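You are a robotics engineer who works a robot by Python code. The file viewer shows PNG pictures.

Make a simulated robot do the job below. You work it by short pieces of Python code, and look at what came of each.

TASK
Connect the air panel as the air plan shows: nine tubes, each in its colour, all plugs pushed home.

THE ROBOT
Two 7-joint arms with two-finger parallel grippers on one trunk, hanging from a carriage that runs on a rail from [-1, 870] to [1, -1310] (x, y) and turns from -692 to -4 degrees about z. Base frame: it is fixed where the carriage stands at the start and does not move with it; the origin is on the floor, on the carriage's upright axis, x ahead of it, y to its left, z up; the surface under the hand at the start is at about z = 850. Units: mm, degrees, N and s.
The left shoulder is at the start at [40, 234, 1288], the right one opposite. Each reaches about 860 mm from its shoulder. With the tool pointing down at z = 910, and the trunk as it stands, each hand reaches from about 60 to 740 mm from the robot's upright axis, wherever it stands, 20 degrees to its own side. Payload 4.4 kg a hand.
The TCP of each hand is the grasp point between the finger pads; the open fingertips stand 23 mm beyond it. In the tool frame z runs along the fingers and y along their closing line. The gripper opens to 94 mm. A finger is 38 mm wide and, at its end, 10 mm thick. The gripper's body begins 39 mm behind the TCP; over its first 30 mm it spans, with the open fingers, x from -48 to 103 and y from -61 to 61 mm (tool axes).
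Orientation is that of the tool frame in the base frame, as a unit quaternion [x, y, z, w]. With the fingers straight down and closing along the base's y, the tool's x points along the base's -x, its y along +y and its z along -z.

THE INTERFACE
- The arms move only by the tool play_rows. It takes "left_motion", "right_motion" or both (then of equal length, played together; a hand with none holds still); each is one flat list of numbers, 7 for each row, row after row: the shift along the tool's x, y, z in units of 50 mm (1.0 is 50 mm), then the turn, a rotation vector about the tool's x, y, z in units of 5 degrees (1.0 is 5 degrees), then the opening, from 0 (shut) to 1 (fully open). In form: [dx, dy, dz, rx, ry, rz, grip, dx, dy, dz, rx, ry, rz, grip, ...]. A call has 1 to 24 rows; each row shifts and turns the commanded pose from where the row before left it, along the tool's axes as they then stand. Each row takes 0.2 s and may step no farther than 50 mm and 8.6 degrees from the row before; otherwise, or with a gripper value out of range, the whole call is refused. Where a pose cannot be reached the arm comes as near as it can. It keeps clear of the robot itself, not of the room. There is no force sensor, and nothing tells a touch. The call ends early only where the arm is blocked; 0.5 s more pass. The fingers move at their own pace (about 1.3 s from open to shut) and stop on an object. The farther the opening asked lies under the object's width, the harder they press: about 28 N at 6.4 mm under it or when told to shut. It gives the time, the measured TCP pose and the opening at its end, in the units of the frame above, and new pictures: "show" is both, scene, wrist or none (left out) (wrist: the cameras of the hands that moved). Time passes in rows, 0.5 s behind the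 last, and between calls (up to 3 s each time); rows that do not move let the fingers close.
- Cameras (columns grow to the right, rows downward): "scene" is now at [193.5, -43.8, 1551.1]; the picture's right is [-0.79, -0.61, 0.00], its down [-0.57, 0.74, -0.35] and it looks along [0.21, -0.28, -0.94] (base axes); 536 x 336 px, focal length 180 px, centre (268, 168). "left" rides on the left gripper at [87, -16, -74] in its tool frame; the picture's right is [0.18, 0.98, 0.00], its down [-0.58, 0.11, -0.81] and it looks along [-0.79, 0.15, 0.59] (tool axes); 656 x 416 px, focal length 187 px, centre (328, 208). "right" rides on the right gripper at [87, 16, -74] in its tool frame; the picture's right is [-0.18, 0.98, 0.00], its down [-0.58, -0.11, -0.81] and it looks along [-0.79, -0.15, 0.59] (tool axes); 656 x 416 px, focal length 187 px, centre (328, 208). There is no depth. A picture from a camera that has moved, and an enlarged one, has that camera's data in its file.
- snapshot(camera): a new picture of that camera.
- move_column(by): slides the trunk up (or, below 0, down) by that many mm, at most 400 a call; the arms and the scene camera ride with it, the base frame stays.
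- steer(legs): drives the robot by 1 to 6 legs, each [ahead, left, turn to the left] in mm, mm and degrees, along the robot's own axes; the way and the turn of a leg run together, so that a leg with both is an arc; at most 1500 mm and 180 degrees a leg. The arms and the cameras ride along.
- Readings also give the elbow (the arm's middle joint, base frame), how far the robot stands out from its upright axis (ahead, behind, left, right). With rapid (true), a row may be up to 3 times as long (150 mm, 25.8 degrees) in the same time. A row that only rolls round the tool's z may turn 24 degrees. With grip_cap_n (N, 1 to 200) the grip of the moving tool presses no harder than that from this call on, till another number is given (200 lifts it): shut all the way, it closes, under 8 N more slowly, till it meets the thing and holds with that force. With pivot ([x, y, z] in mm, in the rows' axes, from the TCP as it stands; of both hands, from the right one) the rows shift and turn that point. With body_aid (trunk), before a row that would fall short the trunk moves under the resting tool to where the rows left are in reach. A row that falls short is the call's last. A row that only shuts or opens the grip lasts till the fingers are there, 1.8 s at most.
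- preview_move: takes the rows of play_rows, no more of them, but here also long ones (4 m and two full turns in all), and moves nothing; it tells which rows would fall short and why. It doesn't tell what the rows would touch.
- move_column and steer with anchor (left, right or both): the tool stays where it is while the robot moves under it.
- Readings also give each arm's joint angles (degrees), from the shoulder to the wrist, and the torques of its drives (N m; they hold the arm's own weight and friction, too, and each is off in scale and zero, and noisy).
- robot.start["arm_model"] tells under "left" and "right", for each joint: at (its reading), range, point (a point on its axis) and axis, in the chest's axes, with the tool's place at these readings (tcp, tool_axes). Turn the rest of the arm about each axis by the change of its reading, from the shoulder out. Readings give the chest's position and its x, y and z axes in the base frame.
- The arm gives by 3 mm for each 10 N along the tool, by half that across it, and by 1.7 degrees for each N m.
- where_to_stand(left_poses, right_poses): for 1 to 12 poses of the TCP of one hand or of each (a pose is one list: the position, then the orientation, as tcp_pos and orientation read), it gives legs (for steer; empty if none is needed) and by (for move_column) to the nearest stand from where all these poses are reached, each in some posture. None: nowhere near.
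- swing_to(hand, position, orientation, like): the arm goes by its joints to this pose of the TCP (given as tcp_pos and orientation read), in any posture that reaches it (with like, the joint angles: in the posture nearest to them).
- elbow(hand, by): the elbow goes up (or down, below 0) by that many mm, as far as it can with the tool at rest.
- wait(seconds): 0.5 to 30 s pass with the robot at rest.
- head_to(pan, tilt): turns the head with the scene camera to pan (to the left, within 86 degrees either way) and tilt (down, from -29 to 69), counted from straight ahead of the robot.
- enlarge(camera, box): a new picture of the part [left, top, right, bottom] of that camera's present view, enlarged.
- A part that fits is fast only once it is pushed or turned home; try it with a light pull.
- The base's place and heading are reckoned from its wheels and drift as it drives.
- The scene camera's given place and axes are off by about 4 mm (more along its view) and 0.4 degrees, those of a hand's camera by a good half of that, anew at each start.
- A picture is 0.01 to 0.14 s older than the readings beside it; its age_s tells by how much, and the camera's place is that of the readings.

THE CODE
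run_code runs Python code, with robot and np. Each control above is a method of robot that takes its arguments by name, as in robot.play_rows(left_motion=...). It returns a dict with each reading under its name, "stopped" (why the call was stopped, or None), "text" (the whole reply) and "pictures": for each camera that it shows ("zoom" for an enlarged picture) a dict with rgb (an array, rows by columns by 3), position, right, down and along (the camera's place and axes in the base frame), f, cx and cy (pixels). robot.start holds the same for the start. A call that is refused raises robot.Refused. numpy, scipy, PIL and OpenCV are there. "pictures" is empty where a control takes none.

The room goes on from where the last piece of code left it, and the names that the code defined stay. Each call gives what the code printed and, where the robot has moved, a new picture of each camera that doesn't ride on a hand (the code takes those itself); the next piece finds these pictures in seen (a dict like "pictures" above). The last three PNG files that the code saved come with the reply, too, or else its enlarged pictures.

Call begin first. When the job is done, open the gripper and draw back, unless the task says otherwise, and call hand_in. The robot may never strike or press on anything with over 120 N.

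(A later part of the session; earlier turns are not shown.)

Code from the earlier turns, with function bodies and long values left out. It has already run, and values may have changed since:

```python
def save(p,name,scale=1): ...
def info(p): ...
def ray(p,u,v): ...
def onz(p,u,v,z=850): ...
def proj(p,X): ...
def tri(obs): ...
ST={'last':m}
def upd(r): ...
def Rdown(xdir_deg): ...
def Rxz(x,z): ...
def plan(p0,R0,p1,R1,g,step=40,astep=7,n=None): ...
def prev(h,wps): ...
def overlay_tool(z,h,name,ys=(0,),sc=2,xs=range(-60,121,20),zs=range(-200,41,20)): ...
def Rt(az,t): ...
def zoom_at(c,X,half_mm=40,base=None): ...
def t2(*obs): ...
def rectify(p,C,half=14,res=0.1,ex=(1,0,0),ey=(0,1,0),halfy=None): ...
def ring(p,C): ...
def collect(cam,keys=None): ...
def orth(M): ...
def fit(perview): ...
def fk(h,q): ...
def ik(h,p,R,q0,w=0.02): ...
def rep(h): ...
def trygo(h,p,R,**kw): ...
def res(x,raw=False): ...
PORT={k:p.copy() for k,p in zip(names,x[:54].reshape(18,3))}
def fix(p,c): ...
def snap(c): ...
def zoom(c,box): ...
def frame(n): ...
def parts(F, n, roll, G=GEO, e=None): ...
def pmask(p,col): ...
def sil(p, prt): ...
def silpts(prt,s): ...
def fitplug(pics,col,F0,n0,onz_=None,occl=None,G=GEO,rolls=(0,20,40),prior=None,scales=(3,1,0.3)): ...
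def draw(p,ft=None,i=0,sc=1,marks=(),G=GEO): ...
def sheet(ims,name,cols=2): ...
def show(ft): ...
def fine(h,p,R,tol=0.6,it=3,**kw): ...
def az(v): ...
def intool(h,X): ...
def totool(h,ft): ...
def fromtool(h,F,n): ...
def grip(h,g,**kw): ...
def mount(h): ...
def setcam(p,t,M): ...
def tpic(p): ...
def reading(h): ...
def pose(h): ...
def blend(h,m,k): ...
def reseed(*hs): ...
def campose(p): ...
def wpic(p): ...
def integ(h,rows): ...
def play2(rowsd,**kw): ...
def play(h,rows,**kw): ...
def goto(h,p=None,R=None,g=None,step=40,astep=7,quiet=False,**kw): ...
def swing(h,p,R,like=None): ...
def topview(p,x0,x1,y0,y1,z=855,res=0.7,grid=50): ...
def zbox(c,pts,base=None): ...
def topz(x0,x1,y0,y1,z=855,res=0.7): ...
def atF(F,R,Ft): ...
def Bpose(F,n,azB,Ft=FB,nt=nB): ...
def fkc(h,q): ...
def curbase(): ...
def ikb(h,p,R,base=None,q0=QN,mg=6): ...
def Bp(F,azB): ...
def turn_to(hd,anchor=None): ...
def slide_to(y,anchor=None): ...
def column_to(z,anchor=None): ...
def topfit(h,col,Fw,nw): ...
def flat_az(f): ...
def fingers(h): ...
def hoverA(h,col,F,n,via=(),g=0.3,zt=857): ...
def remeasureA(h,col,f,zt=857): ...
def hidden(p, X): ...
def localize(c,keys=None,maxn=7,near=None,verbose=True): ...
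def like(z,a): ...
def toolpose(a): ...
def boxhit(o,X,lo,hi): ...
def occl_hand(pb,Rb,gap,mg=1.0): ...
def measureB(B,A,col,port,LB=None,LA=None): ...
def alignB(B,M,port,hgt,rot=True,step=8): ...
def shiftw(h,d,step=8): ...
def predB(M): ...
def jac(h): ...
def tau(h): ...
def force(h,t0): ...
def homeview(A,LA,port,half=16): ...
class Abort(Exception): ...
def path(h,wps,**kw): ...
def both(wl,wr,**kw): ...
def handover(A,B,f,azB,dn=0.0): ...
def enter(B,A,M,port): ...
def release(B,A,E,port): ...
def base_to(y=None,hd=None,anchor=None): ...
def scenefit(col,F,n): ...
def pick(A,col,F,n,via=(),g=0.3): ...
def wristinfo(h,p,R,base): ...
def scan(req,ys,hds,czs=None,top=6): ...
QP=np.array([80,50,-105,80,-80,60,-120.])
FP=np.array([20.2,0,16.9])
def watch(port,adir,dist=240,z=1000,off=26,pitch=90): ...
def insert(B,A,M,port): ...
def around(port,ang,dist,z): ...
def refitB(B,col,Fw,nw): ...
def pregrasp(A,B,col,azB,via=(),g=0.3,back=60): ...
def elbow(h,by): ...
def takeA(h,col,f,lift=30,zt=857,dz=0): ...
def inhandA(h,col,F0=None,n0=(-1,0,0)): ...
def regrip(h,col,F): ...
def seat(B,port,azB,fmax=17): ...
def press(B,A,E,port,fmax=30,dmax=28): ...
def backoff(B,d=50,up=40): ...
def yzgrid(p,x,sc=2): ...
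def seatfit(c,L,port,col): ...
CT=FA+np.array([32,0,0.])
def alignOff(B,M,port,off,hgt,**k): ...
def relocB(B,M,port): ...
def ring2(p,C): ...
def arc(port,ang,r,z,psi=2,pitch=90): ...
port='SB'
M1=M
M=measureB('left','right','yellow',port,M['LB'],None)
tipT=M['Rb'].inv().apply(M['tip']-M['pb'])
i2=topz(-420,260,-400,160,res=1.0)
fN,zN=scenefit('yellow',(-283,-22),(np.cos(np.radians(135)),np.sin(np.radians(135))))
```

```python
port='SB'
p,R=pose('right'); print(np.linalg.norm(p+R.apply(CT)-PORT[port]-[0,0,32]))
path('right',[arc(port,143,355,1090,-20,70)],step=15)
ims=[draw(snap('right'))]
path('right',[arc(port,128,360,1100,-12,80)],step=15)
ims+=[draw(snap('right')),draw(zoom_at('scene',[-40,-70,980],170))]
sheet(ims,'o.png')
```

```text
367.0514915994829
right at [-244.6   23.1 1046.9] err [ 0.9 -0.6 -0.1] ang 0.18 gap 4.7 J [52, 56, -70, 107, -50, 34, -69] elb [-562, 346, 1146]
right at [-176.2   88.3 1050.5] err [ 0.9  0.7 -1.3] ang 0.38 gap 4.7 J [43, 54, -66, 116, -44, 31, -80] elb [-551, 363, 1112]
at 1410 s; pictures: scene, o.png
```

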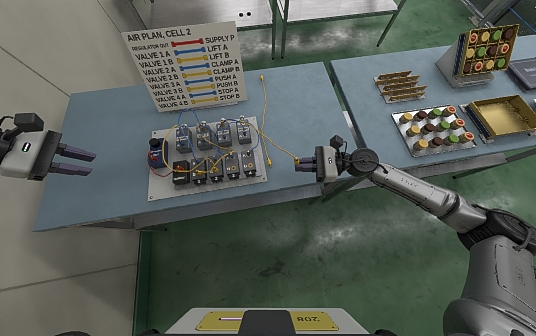

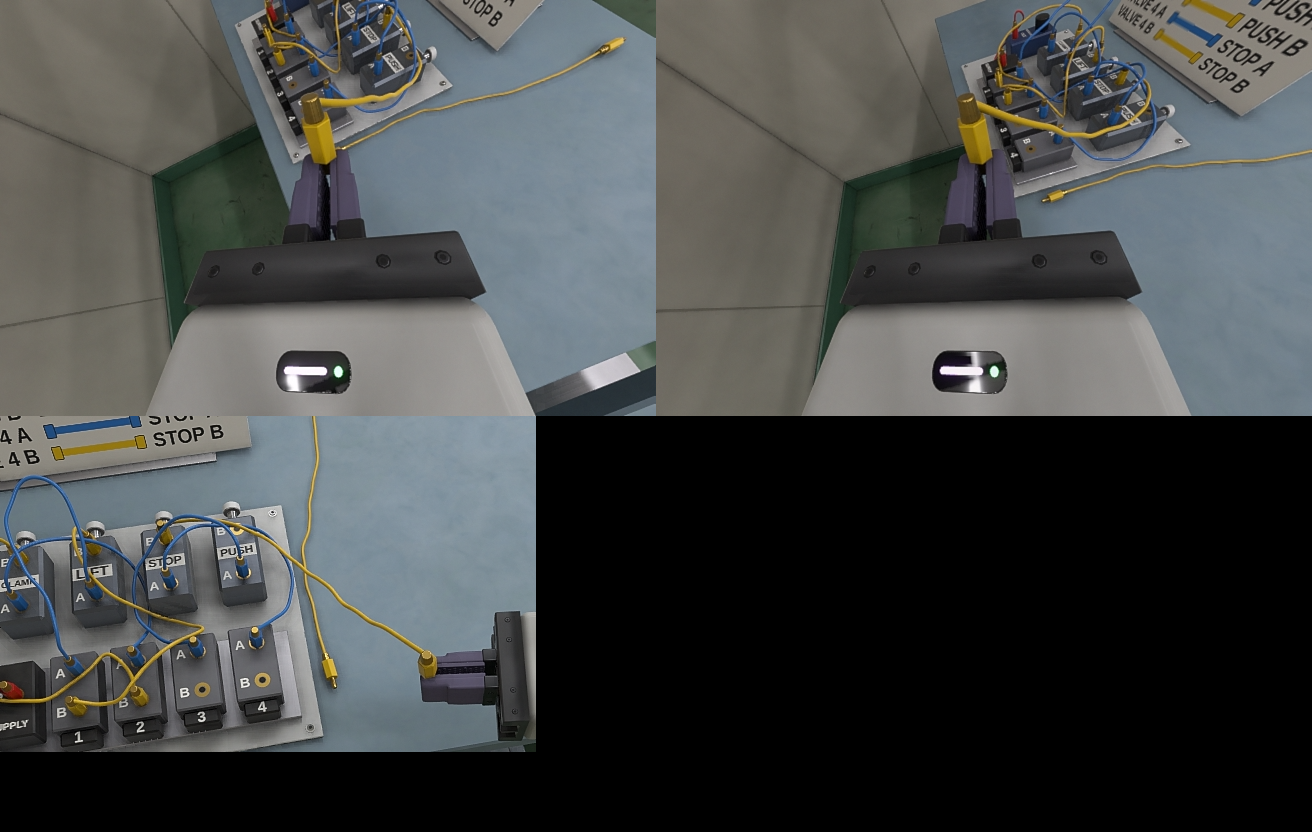

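```python
C2=np.array([-55,112,1020.])
path('right',[atF([-130,85,1050],Rt(-8,85),CT)],step=15)
base_to(610,None,anchor='right'); base_to(None,-92,anchor='both')
path('right',[atF(C2,Rt(4,90),CT)],step=15)
azB2=-106
rep('left')
via=[(np.array([200,190,1110.]),Rt(215,40)),(np.array([20,185,1050.]),Rt(245,36))]
fH=pregrasp('right','left','yellow',azB2,via=via)
```

```text
right at [-151.8   85.7  999.8] err [-0.3 -2.3  0.1] ang 0.39 gap 4.7 J [34, 46, -63, 108, -40, 37, -91] elb [-517, 360, 1057]
slide [ 608.2 -100.2 1280.9] None [360.0, 165.7, 1171.0] [-152.5, 85.1, 999.0]
turn [ 608.3  -92.1 1280.9] None [358.0, 165.3, 1169.7] [-154.1, 83.7, 998.6]
right at [-71.4 111.3 968.6] err [0.8 0.5 0.6] ang 0.4 gap 4.7 J [38, 31, -59, 82, -36, 55, -99] elb [-421, 362, 1032]
left [358.0, 165.5, 1169.7] [0.046, 0.952, 0.015, -0.301] J [49.7, 75.3, -38.7, 108.9, -63.9, 88.0, -61.5] elb [586.3, 448.1, 1225.7] gap 25.7 stop None
inhand A {'F': array([19.64,  0.26, 17.04]), 'n': array([-0.999, -0.005, -0.038]), 'roll': 13.0, 'rms': 0.246, 'N': [97]}
left at [ -34.6  172.5 1021.4] err [ 1.3 -1.3 -1.2] ang 0.55 gap 27.7 J [54, 18, -76, 121, -154, 96, 73] elb [309, 258, 1078]
refit {'F': array([-56.43, 112.78, 988.1 ]), 'n': array([-0.014, -0.011, -1.   ]), 'roll': 74.0, 'rms': 0.14, 'N': [66]} shift [-1.7  0.2  0.1]
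at 1423 s; pictures: scene, o.png
```

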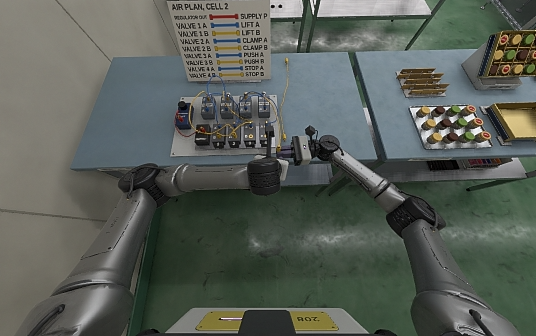

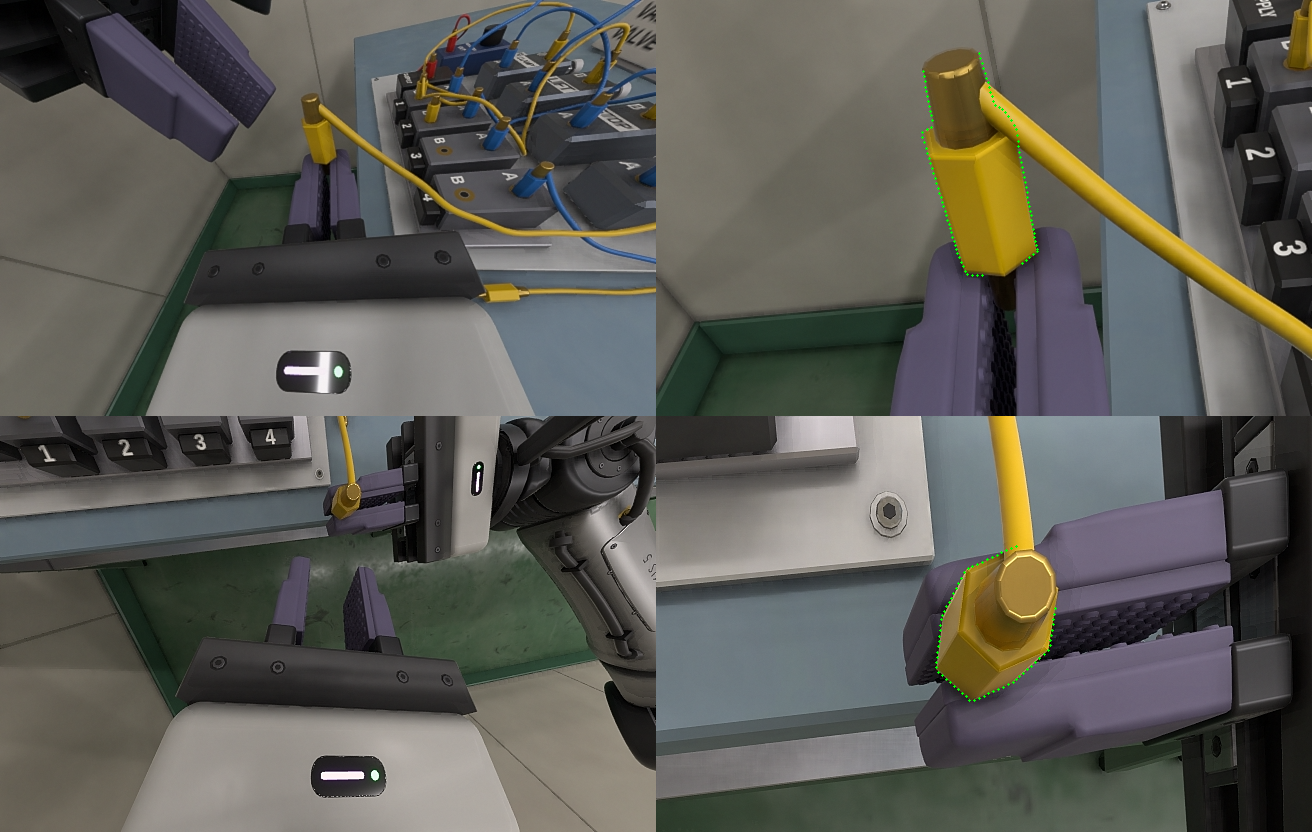

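```python
im=handover('right','left',fH,azB2,dn=0.8)
port='4B'
path('right',[(np.array([-230,150,985.]),Rt(-15,90))],step=30)
ims=[]
for F_,a_ in [([-95,40,985],-112),([-75,0,965],-125),([-25,0,945],-142)]:
    path('left',[Bp(np.array(F_,float),a_)],step=12)
    ims+=[draw(snap('right')),draw(snap('left'))]
sheet(ims,'o.png')
```

```text
left at [ -55.9  116.  1020.4] err [-0.9 -0.6 -0.1] ang 0.39 gap 27.7 J [60, 16, -78, 109, -150, 89, 71] elb [292, 233, 1103]
left gap 13.6 None
right gap 27.8 None
right at [-122.1  109.   964.4] err [-0.5  1.   0.1] ang 0.13 gap 27.8 J [37, 35, -56, 80, -34, 60, -100] elb [-440, 376, 1038]
right at [-231.9  149.8  984.7] err [-1.9 -0.2 -0.3] ang 0.32 gap 27.8 J [21, 53, -45, 98, -25, 44, -105] elb [-529, 476, 1064]
left at [ -94.4   41.  1018.9] err [-0.8 -2.4  0.7] ang 0.09 gap 13.6 J [64, 9, -77, 91, -144, 78, 58] elb [254, 219, 1124]
left at [-72.5   2.9 999.3] err [ 0.4 -0.1  1.1] ang 0.48 gap 13.6 J [64, 13, -77, 84, -136, 64, 39] elb [277, 218, 1125]
left at [-22.6   1.7 980.1] err [-0.5 -0.5  1.9] ang 0.3 gap 13.6 J [64, 21, -79, 85, -121, 54, 15] elb [331, 227, 1131]
at 1435 s; pictures: scene, o.png
```

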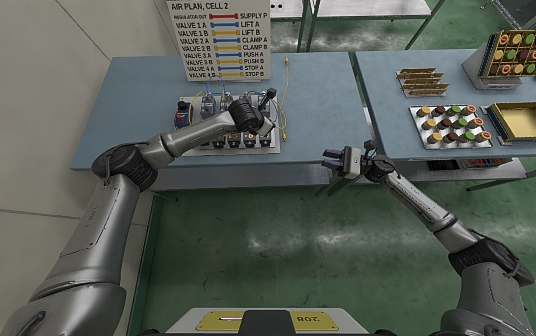

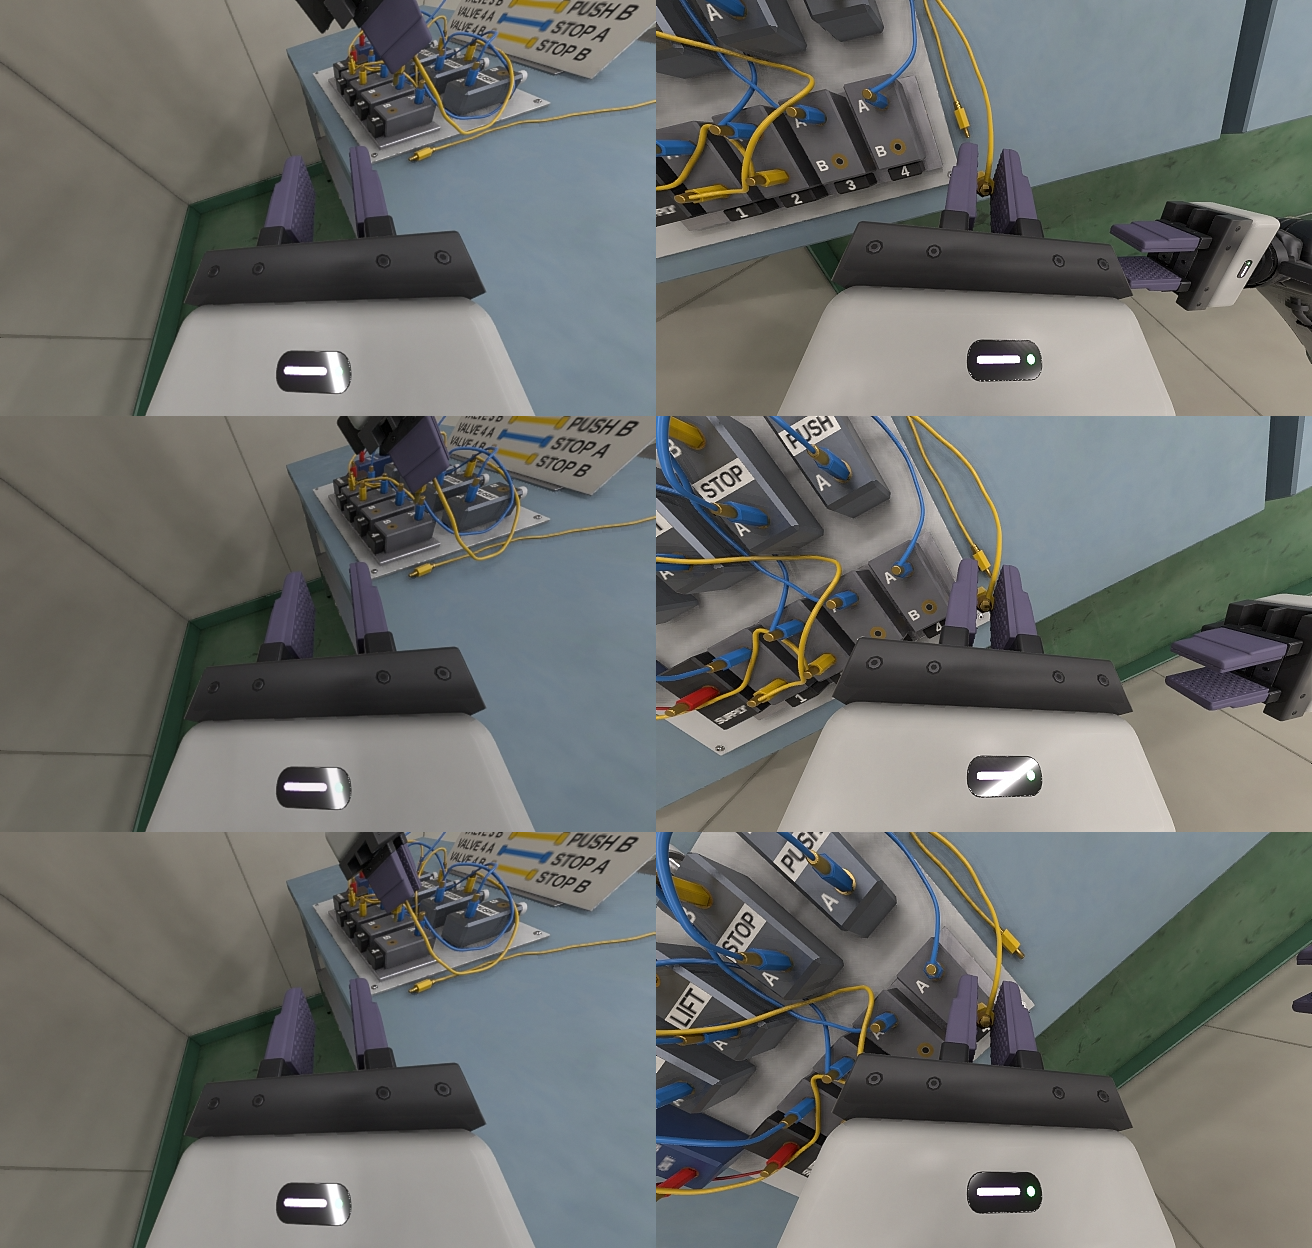

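```python
def enter(B,A,M,port):
    alignB(B,M,port,4); M=relocB(B,M,port)
    alignB(B,M,port,2,rot=False)
    t0=tau(B); z0=reading(B)[0][2]
    vw=lambda:draw(like(zoom_at(A,PORT[port]+[0,0,10],18,M['LA']),M['LA']),marks=[PORT[port]])
    ims=[vw()]
    shiftw(B,[0,0,-4],step=2); t0=(t0+tau(B))/2 if force(B,t0)[2]<2.5 else t0
    shiftw(B,[0,0,-4],step=2); F=force(B,t0); print('after 8 mm: dz',round(reading(B)[0][2]-z0,1),'F',F.round(1))
    ims.append(vw())
    return dict(M=M,t0=t0,z0=z0,ims=ims,F=F)
pW,RW=watch(port,140,150,960,0)
path('right',[(pW,RW)],step=30)
path('left',[Bp(PORT[port]+[13,14,23],-132)],step=10)
LB,ob=localize('left',near=PORT[port],maxn=5); ST['corrB']=toolpose(LB)[0]-pose('left')[0]
M=measureB('left','right','yellow',port,LB,None)
sheet([draw(snap('right')),draw(snap('left')),draw(M['za']),draw(M['za'],M['f'],marks=[PORT[port]])],'o.png')
```

```text
right at [-146.   107.1  939.8] err [-0.   0.5 -0.2] ang 0.13 gap 27.8 J [16, 38, -43, 99, -31, 12, -110] elb [-452, 478, 988]
left at [ -0.7  17.2 951.7] err [ 1.7  1.4 -0.5] ang 0.29 gap 13.6 J [60, 24, -79, 89, -132, 56, 29] elb [345, 241, 1108]
localize left ['4B', '3B'] corr [ 0.77  1.09 -0.19 -0.01 -0.01  0.08] res 0.020000000000000004
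localize right ['4B', 'PB'] corr [-1.79  3.12 -0.43 -0.14 -0.   -0.13] res 0.010000000000000002
plug {'F': array([ -3.09,  14.33, 917.18]), 'n': array([ 0.009,  0.011, -1.   ]), 'roll': 41.0, 'rms': 0.145, 'N': [49]}
 in tool [-16.9  -0.   30.4] alpha 35.9  tip-port [14.9  15.37  8.2 ] F-port [14.78 15.23 21.2 ]
at 1437 s; pictures: scene, o.png
```

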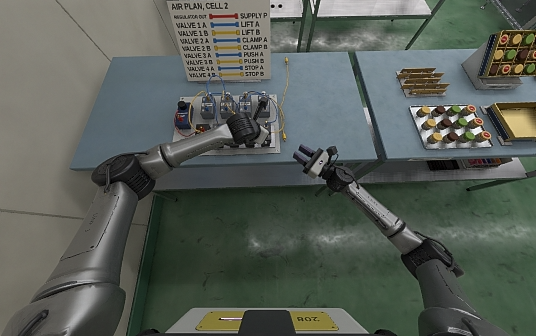

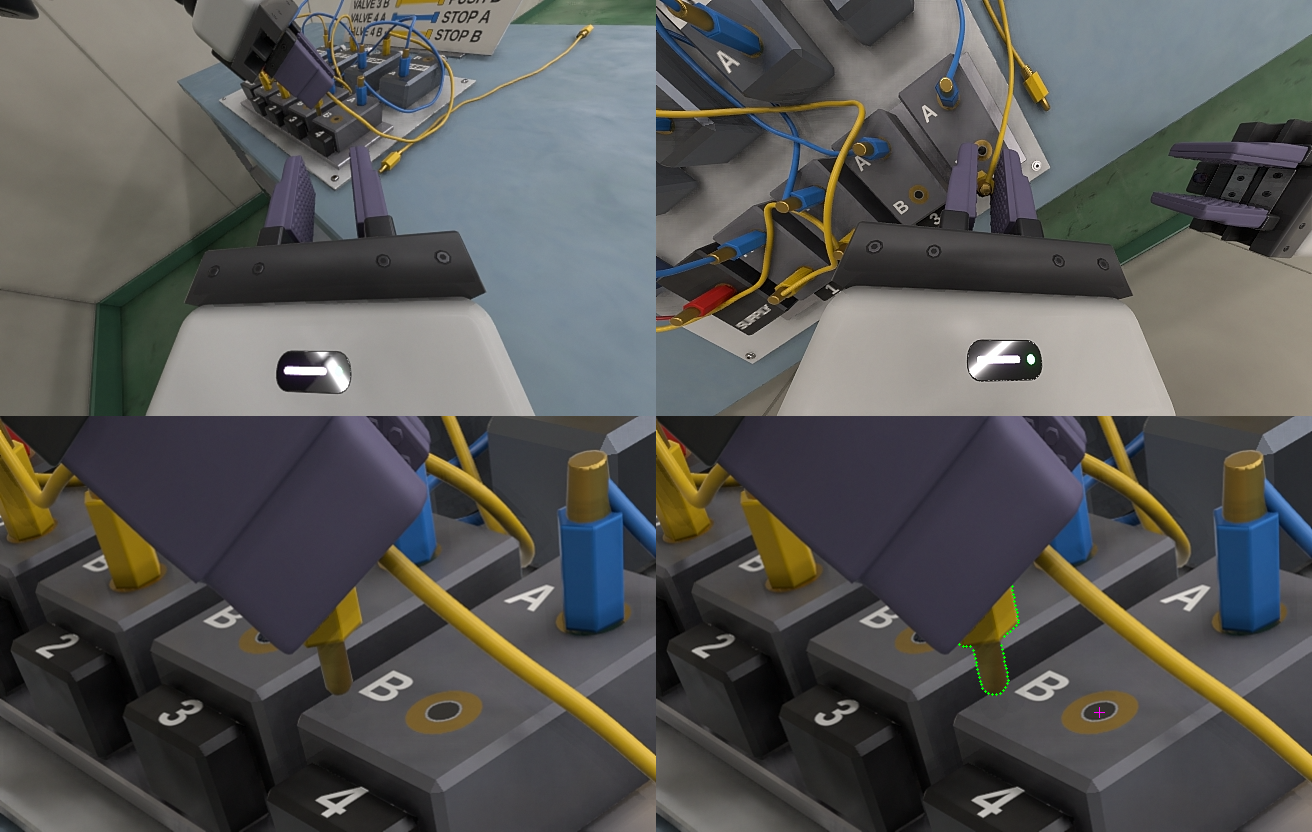

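```python
alignB('left',M,port,8); M=relocB('left',M,port)
M=measureB('left','right','yellow',port,M['LB'] if 'corr' in M['LB'] else None,None)
if M['f']['rms']<0.28 and np.linalg.norm((M['tip']-PORT[port])[:2])<1.5:
    insert('left','right',M,port)
else:
    sheet([draw(M['za']),draw(M['za'],M['f'],marks=[PORT[port]])],'o.png')
```

```text
localize left ['3B'] corr [-0.27  0.63 -0.   -0.    0.01 -0.  ] res 0.0
tip-port [-1.01 -0.71  8.32]
localize right ['4B', '3B', 'PB'] corr [-1.14  2.61 -0.91 -0.05  0.09 -0.08] res 0.04000000000000001
plug {'F': array([-18.94,  -1.69, 916.71]), 'n': array([ 0.009,  0.012, -1.   ]), 'roll': 43.4, 'rms': 0.177, 'N': [47]}
 in tool [-17.2   0.   31. ] alpha 36.7  tip-port [-0.95 -0.64  7.74] F-port [-1.07 -0.79 20.73]
localize left ['3B'] corr [ 0.02  1.29  0.01 -0.01  0.01 -0.01] res 0.0
tip-port [0.3  0.77 4.33]
after 8 mm: dz -6.6 F [0.5 0.6 3.4]
press [(5, -9.8, 6.4), (8, -11.3, 10.8), (11, -16.0, 8.2), (13, -16.0, 12.7), (15, -16.0, 16.1), (17, -16.1, 20.7)]
pull [(0.0, 5.5), (0.1, 1.6), (0.1, -1.6), (0.1, -7.5)]
last press 0.0 [ 2.8  5.4 16.3]
relaxed [0.5 0.9 5.1]
left gap 25.9 None
left at [ 17.1  38.5 965.6] err [-1.2  0.2 -4.5] ang 0.15 gap 25.7 J [59, 29, -78, 98, -135, 57, 32] elb [380, 256, 1112]
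at 1452 s; pictures: scene, o.png
```

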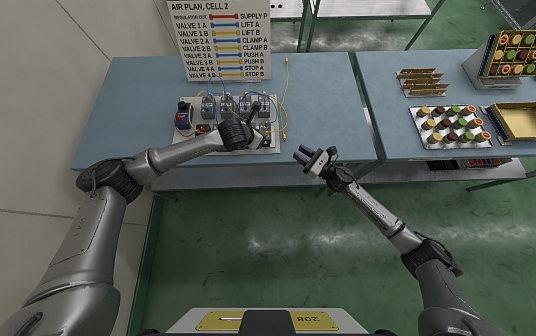

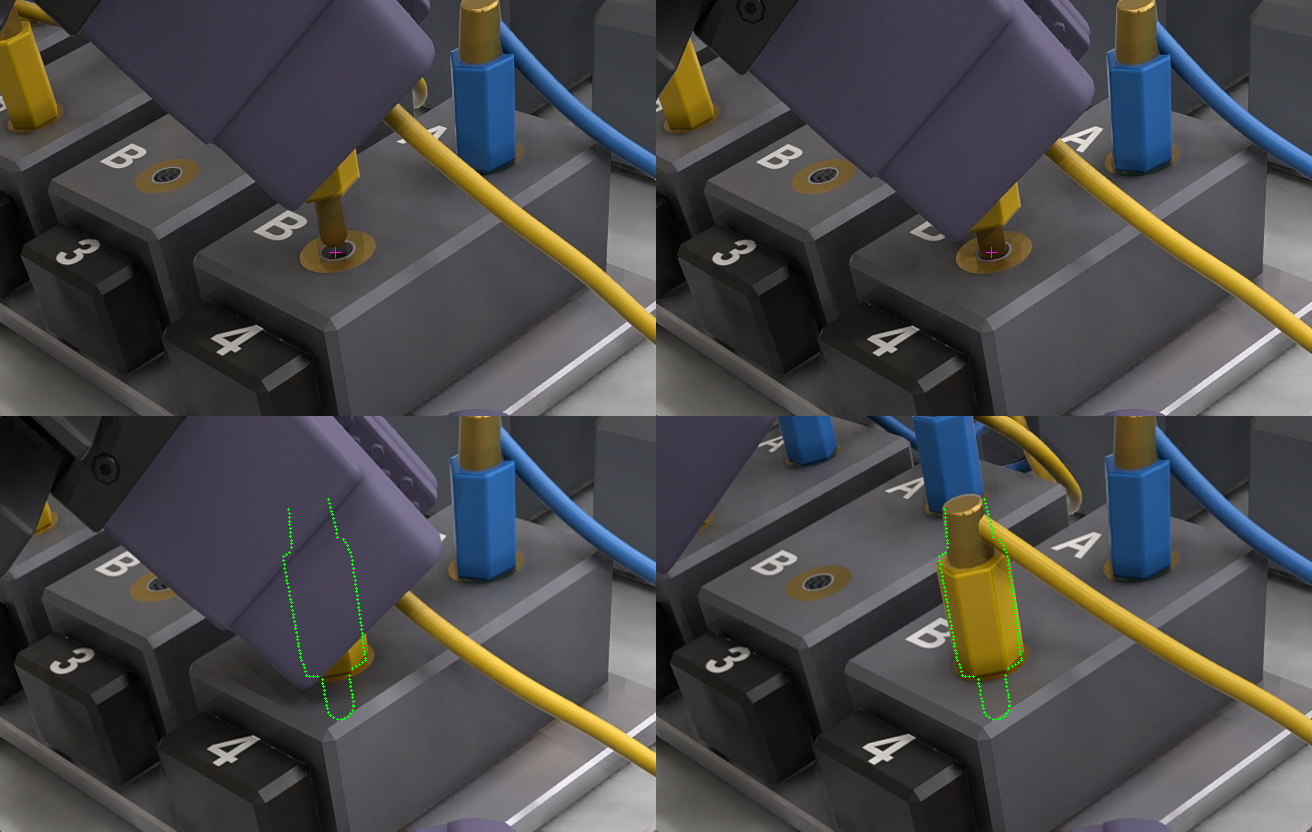

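```python
path('left',[(np.array([70,90,1060.]),Rt(-132,35)),(np.array([300,170,1160.]),Rt(200,30)),(np.array([330,170,1190.]),Rt(165,25))],step=40)
path('right',[(np.array([-200,130,1050.]),Rt(-35,80))],step=40)
z=zoom_at('right',[-80,-100,880],110); 
topz(-300,200,-560,120,res=0.8).save('t.png'); sheet([draw(snap('right')),draw(z)],'o.png')
```

```text
left at [ 328.6  170.7 1189.6] err [-1.4  0.7 -0.4] ang 0.24 gap 25.7 J [77, 73, -65, 112, -65, 91, -61] elb [577, 412, 1260]
right at [-200.7  130.3 1050.7] err [-0.7  0.3  0.7] ang 0.39 gap 27.8 J [46, 63, -72, 117, -24, 3, -92] elb [-563, 443, 1152]
at 1457 s; pictures: scene, t.png, o.png
```

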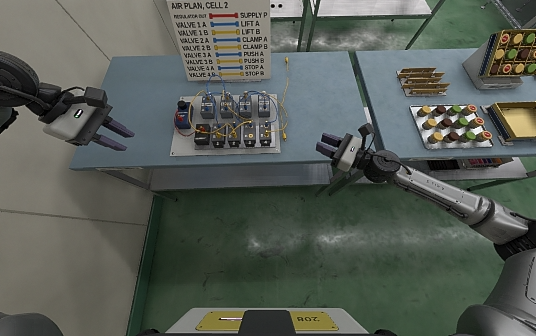

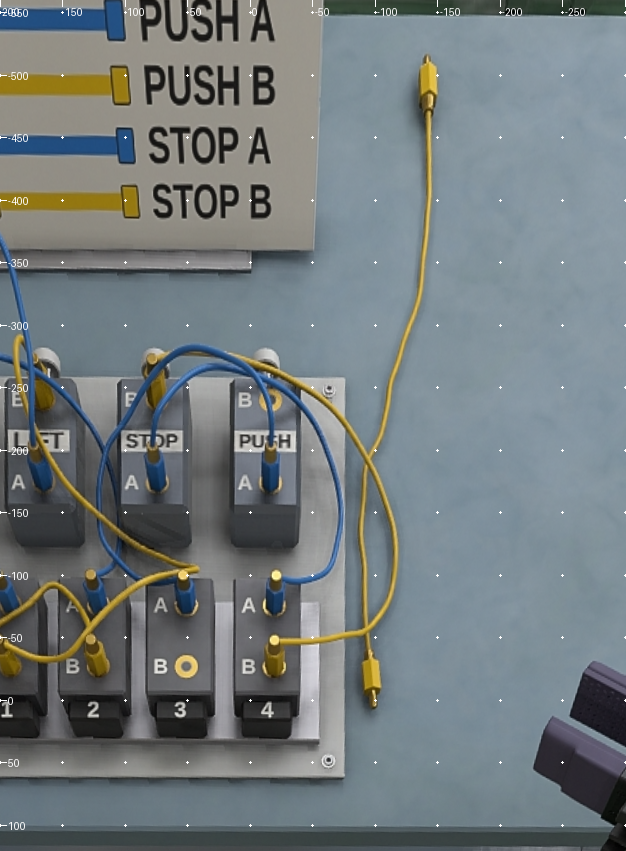

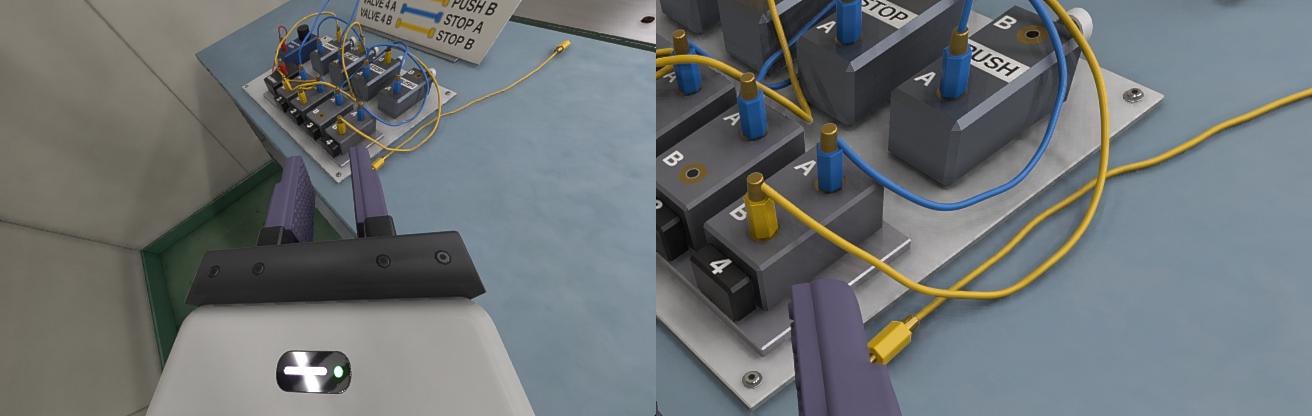

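```python
fF,zF=scenefit('yellow',(-143,-505),(0.03,-1)); print(az(-fF['n']))
Rp=Rdown(az(-fF['n'])); Tp=fF['F']-Rp.apply(FP)
o=scan([('right',Tp,Rp,QP),('right',np.array([-380,-480,890.]),Rdown(50),QP)],[-20,30,80,130],[-100,-90,-80],top=4)
tgt=(np.array([-230,130,1110.]),Rt(60,10))
q=ikb('right',*tgt,q0=QP); print(q); swing('right',*tgt,like=q[0])
```

```text
scene {'F': array([-141.38, -498.65,  857.  ]), 'n': array([ 0.016, -1.   , -0.008]), 'roll': 30.0, 'rms': 0.253, 'N': [96]}
90.93982004554776
44 [ -20.  -80. 1278.] [  74.   44. -109.  102. -109.   64. -106.] [  71.   76. -107.  107. -106.   58.  -94.]
39 [ -20.  -90. 1278.] [  73.   31. -105.   93. -107.   67. -113.] [  74.   62. -106.  100. -104.   62.  -97.]
38 [  30.  -80. 1278.] [  75.   41. -108.   92. -103.   63. -115.] [  75.   70. -108.   97. -101.   58.  -99.]
34 [ -20. -100. 1278.] [  74.   18. -106.   84. -104.   68. -120.] [  76.   48. -106.   92. -102.   64. -102.]
(array([  98.,   47., -102.,  106.,  -76.,   83.,  -94.]), 0.0, array([-497.,  308., 1310.]))
right [-229.9, 130.4, 1109.3] [0.863, 0.497, 0.077, -0.044] J [95.8, 46.9, -99.8, 106.2, -77.5, 84.1, -94.2] elb [-500.5, 308.9, 1303.7] gap 27.8 stop None
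at 1460 s; pictures: scene, 3128_zoom.png
```

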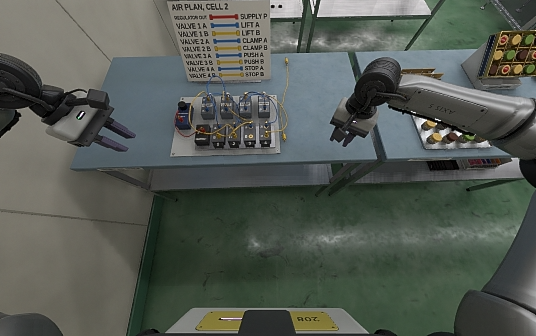

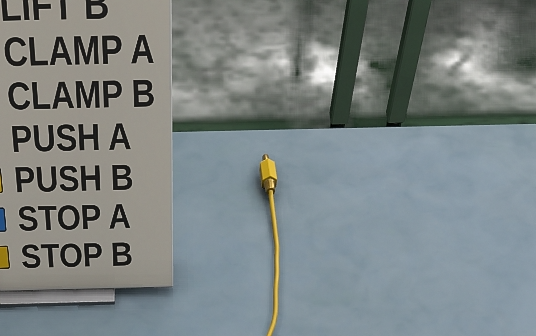

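```python
base_to(70,-88)
rep('left'); rep('right')
fF,zF=scenefit('yellow',fF['F'],fF['n'])
fA=pick('right','yellow',fF['F'],fF['n'],via=[(np.array([-170,-490,1040.]),Rt(85,0))])
```

```text
slide [  69.3  -92.2 1282.1] None [328.4, -368.1, 1189.3] [-229.6, -407.7, 1108.9]
turn [  69.1  -88.  1282.3] None [359.0, -343.8, 1190.8] [-195.8, -423.2, 1110.5]
left [359.0, -343.8, 1190.8] [0.091, 0.972, 0.022, -0.215] J [77.0, 73.5, -65.2, 112.8, -66.2, 91.2, -61.2] elb [592.0, -82.3, 1264.6] gap 25.7 stop None
right [-195.8, -423.2, 1110.5] [0.845, 0.528, 0.076, -0.046] J [95.8, 46.9, -99.8, 106.2, -77.4, 84.1, -94.2] elb [-476.3, -261.7, 1307.3] gap 27.8 stop None
scene {'F': array([-139.86, -498.82,  857.  ]), 'n': array([ 0.017, -1.   , -0.003]), 'roll': 31.3, 'rms': 0.244, 'N': [116]}
right at [-139.4 -520.   895.5] err [ 0.1 -1.  -0.4] ang 0.12 gap 27.8 J [77, 26, -106, 75, -96, 65, -126] elb [-359, -322, 1193]
hover {'F': array([-138.96, -500.22,  856.98]), 'n': array([ 0.024, -1.   , -0.002]), 'roll': 34.4, 'rms': 0.174, 'N': [126]} shift [ 0.9 -1.4 -0. ]
right at [-138.5 -521.   881.5] err [-0.  -0.6 -1.4] ang 0.26 gap 27.8 J [76, 25, -106, 73, -96, 64, -128] elb [-353, -323, 1189]
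remeasure {'F': array([-138.82, -499.74,  856.96]), 'n': array([ 0.019, -1.   , -0.002]), 'roll': 33.1, 'rms': 0.192, 'N': [121]} shift [ 0.1  0.5 -0. ]
right at [-138.5 -520.2  873.4] err [-0.1 -0.3 -0.5] ang 0.17 gap 27.8 J [75, 25, -107, 72, -96, 64, -127] elb [-353, -320, 1178]
z error 0.0
right gap 5.0 None
right at [-136.9 -511.7  906.7] err [1.7 0.2 2.8] ang 0.05 gap 5.0 J [78, 27, -106, 78, -96, 66, -124] elb [-368, -320, 1200]
inhand A {'F': array([19.2 ,  0.29, 17.8 ]), 'n': array([-0.999, -0.006, -0.036]), 'roll': 22.4, 'rms': 0.174, 'N': [98]}
at 1471 s; pictures: scene, o.png
```

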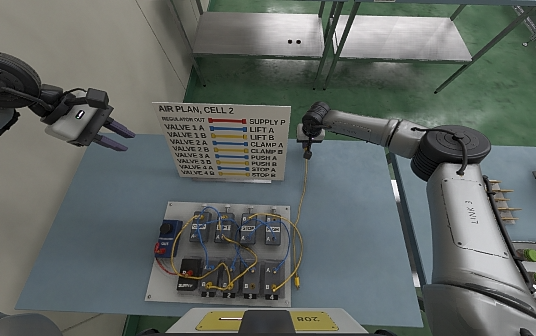

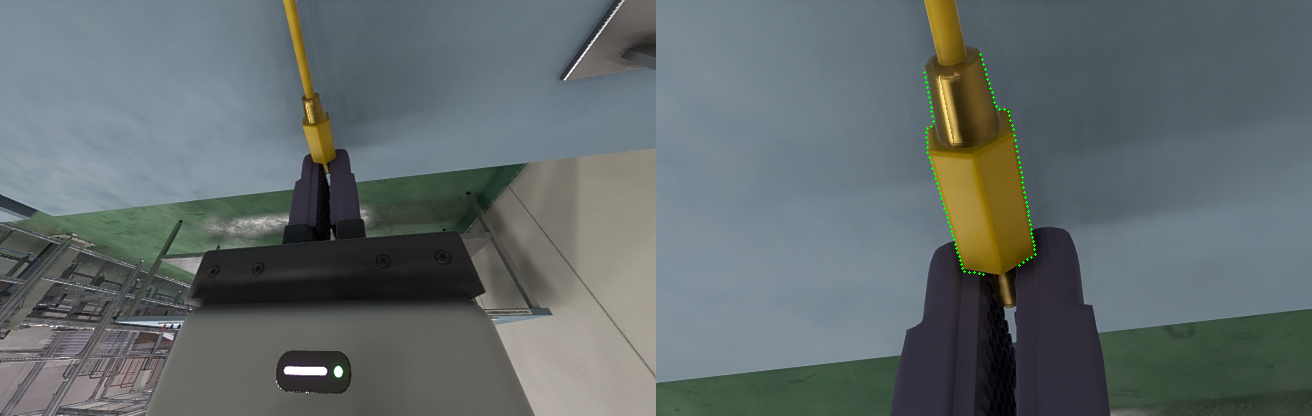

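```python
path('right',[atF([-250,-480,890],Rt(72,0),CT),atF([-400,-490,900],Rt(55,0),CT)],step=12)
i1=topz(-470,10,-560,100,res=1.2)
path('right',[atF([-440,-450,1010],Rt(40,25),CT)],step=12)
i2=topz(-470,10,-560,100,res=1.2)
sheet([i1,i2,draw(snap('right'))],'o.png',cols=3)
```

```text
right at [-430.5 -533.8  918. ] err [-0.7 -1.2  0.8] ang 0.17 gap 5.0 J [76, 50, -102, 65, -88, 65, -127] elb [-491, -241, 1213]
right at [-481.1 -485.4 1002.6] err [ 0.6 -0.4 -1. ] ang 0.13 gap 5.0 J [79, 57, -96, 59, -67, 89, -128] elb [-523, -212, 1236]
at 1479 s; pictures: scene, o.png
```

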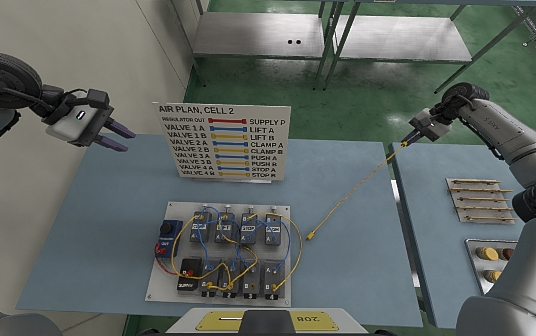

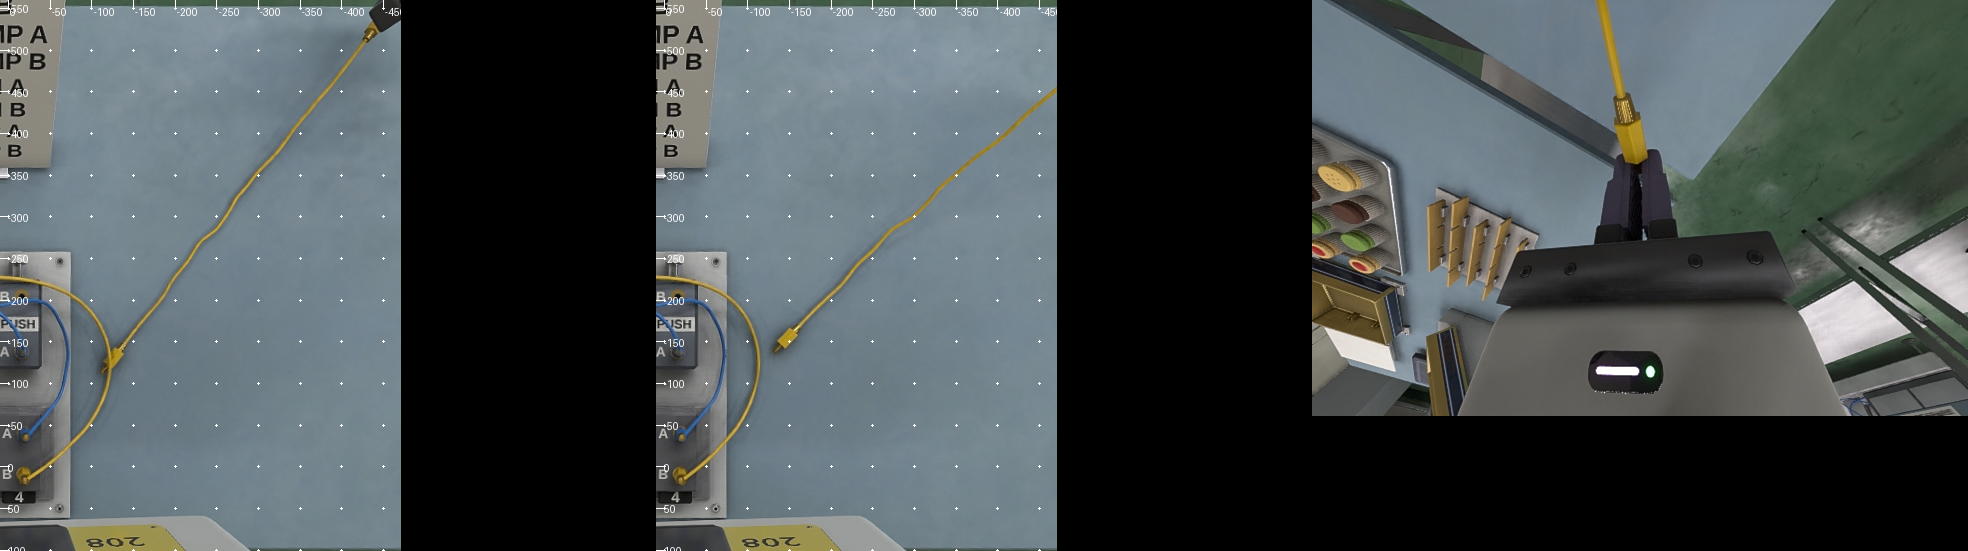

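```python
path('right',[atF([-450,-380,1100],Rt(25,35),CT)],step=15)
ims=[draw(snap('right'))]
base_to(230,None,anchor='right')
path('right',[atF([-470,-250,1110],Rt(0,45),CT),atF([-470,-130,1100],Rt(-25,45),CT)],step=15)
ims+=[draw(snap('right')),topz(-470,10,-560,100,res=1.4)]
sheet(ims,'o.png',cols=3)
```

```text
right at [-497.5 -401.8 1085.2] err [0.  0.4 0.9] ang 0.22 gap 5.0 J [83, 75, -92, 78, -57, 93, -110] elb [-582, -118, 1267]
slide [ 200.4  -88.  1284.7] None [359.9, -213.1, 1190.3] [-498.0, -402.7, 1084.6]
right at [-513.3 -107.3 1075.2] err [ 1.   2.  -0.2] ang 0.38 gap 5.0 J [71, 111, -92, 111, -41, 55, -87] elb [-595, 248, 1310]
at 1490 s; pictures: scene, o.png
```

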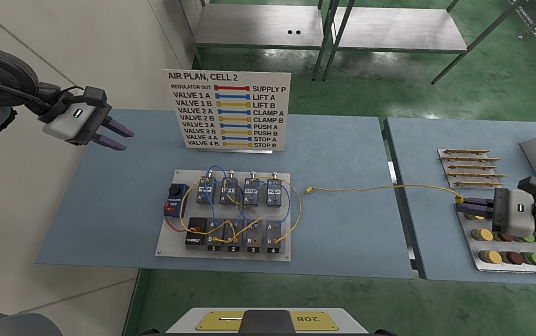

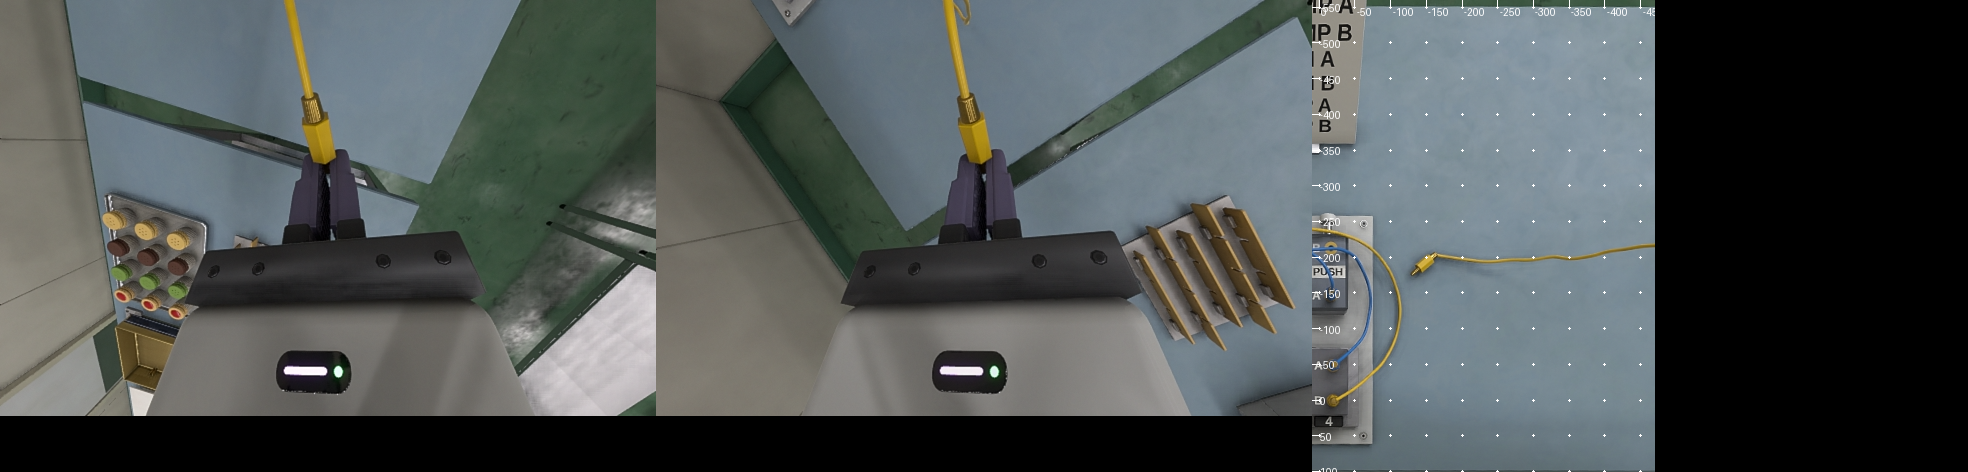

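```python
base_to(450,None,anchor='right')
path('right',[atF([-450,-150,1180],Rt(-40,30),CT),atF([-430,-140,1260],Rt(-55,15),CT)],step=15)
ims=[topz(-470,10,-560,100,res=1.4)]
path('right',[atF([-410,-50,1230],Rt(-80,10),CT),atF([-390,40,1160],Rt(-85,10),CT)],step=12)
ims+=[topz(-470,10,-560,100,res=1.4)]
sheet(ims,'o.png',cols=3)
```

```text
slide [ 449.2  -88.  1275.1] None [359.0, 36.5, 1189.8] [-513.9, -108.7, 1075.4]
right at [-462.7  -93.3 1262.5] err [-1.3  1.9 -0.7] ang 0.28 gap 5.0 J [108, 70, -91, 88, -80, 92, -13] elb [-571, 242, 1322]
right at [-394.8   93.  1168.5] err [-0.1 -1.   0.6] ang 0.24 gap 5.0 J [102, 91, -92, 135, -89, 89, 41] elb [-606, 367, 1281]
at 1508 s; pictures: scene, o.png
```

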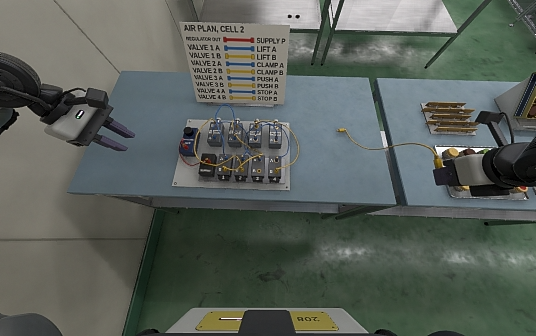

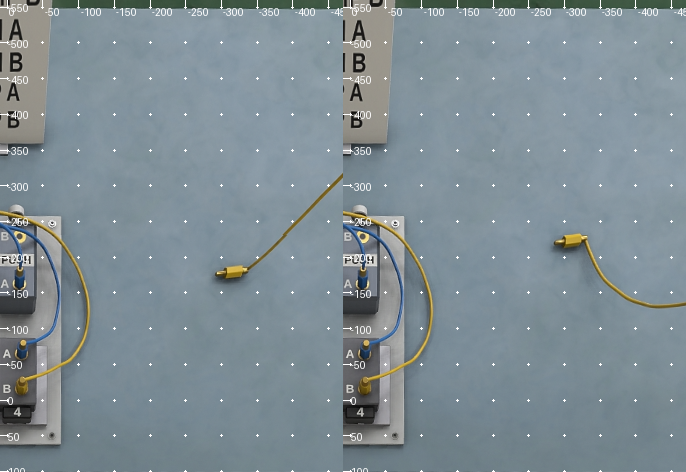

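```python
base_to(680,None,anchor='right'); base_to(None,-95,anchor='both')
path('right',[atF([-390,160,1060],Rt(-85,10),CT),atF([-370,235,1020],Rt(-85,10),CT)],step=12)
ims=[topz(-470,10,-560,100,res=1.4)]
path('right',[atF([-250,225,1020],Rt(-70,35),CT),atF([-160,180,1015],Rt(-35,70),CT),atF([-135,160,1015],Rt(-8,90),CT)],step=12)
ims+=[topz(-470,10,-560,100,res=1.4),draw(snap('right'))]
sheet(ims,'o.png',cols=3)
```

```text
slide [ 679.5  -88.  1279. ] None [360.9, 267.2, 1190.2] [-393.5, 92.5, 1166.0]
turn [ 679.5  -95.  1279. ] None [360.6, 267.3, 1189.9] [-393.6, 93.0, 1166.0]
right at [-376.4  288.6 1030.7] err [-1.7 -0.4  2.8] ang 0.21 gap 5.0 J [88, 72, -104, 124, -106, 70, 45] elb [-596, 548, 1266]
right at [-150.7  162.4  964.3] err [1.3 0.  1.3] ang 0.49 gap 5.0 J [71, 37, -116, 80, -151, -51, 37] elb [-465, 385, 1168]
at 1528 s; pictures: scene, o.png
```

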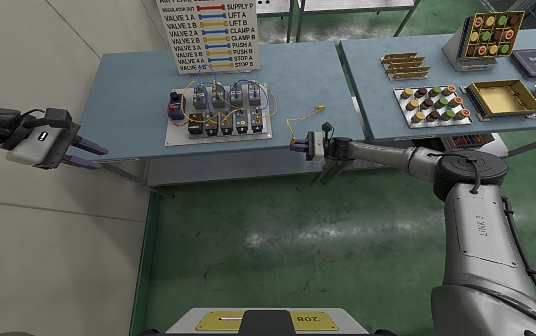

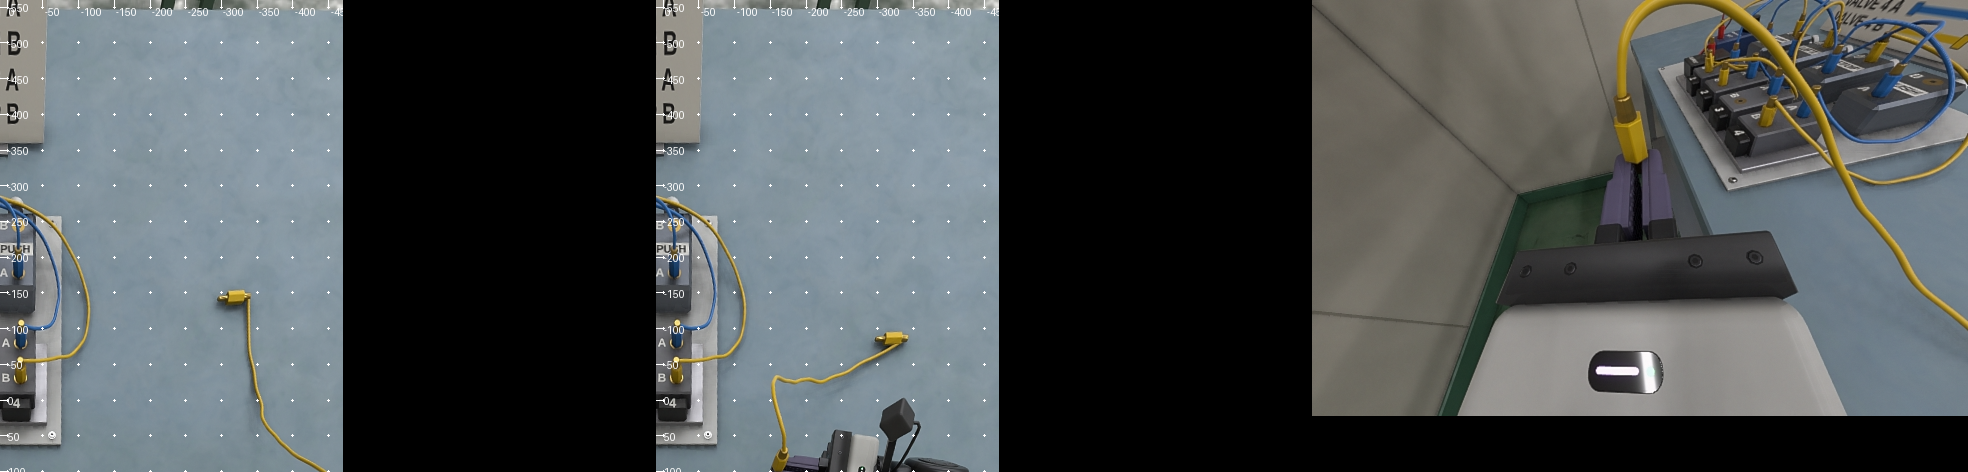

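```python
path('right',[atF([-200,110,1080],Rt(-35,70),CT),atF([-290,20,1190],Rt(-75,45),CT),atF([-300,-10,1290],Rt(-90,40),CT),atF([-310,-90,1295],Rt(-95,40),CT)],step=10)
upd(robot.wait(seconds=3))
sheet([draw(zoom_at('scene',[-310,-200,900],150)),draw(snap('right'))],'o.png')
```

```text
right at [-306.8  -38.7 1277.3] err [-1.2  0.6  2.5] ang 0.14 gap 5.0 J [115, 29, -117, 69, -90, 53, 43] elb [-426, 366, 1415]
at 1543 s; pictures: scene, o.png
```

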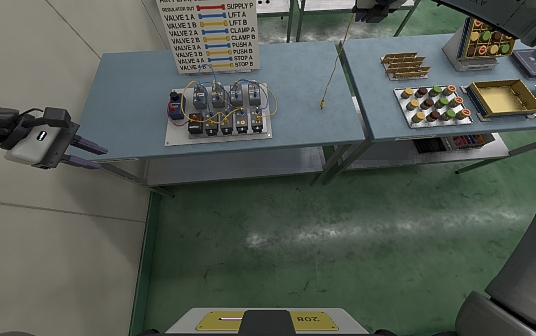

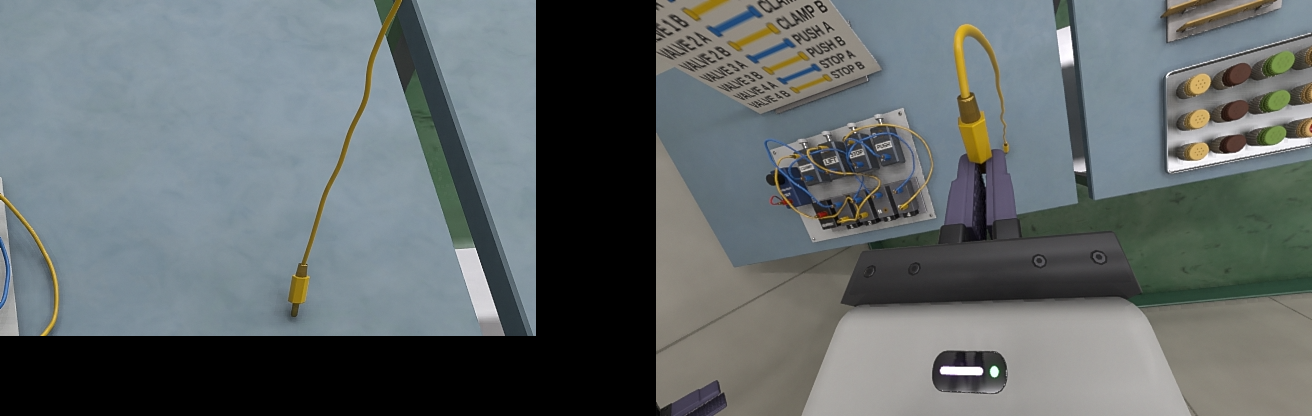

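```python
path('right',[atF([-310,-110,1335],Rt(-95,45),CT),atF([-300,-190,1335],Rt(-98,50),CT)],step=8)
upd(robot.wait(seconds=4))
za=zoom_at('scene',[-310,-230,900],150); ra=snap('right')
sheet([draw(za),draw(ra)],'o.png')
```

```text
right at [-292.9 -143.8 1305.9] err [ 0.6  0.1 -0.3] ang 0.28 gap 5.0 J [105, 9, -110, 25, -86, 48, 24] elb [-298, 299, 1363]
at 1550 s; pictures: scene, o.png
```

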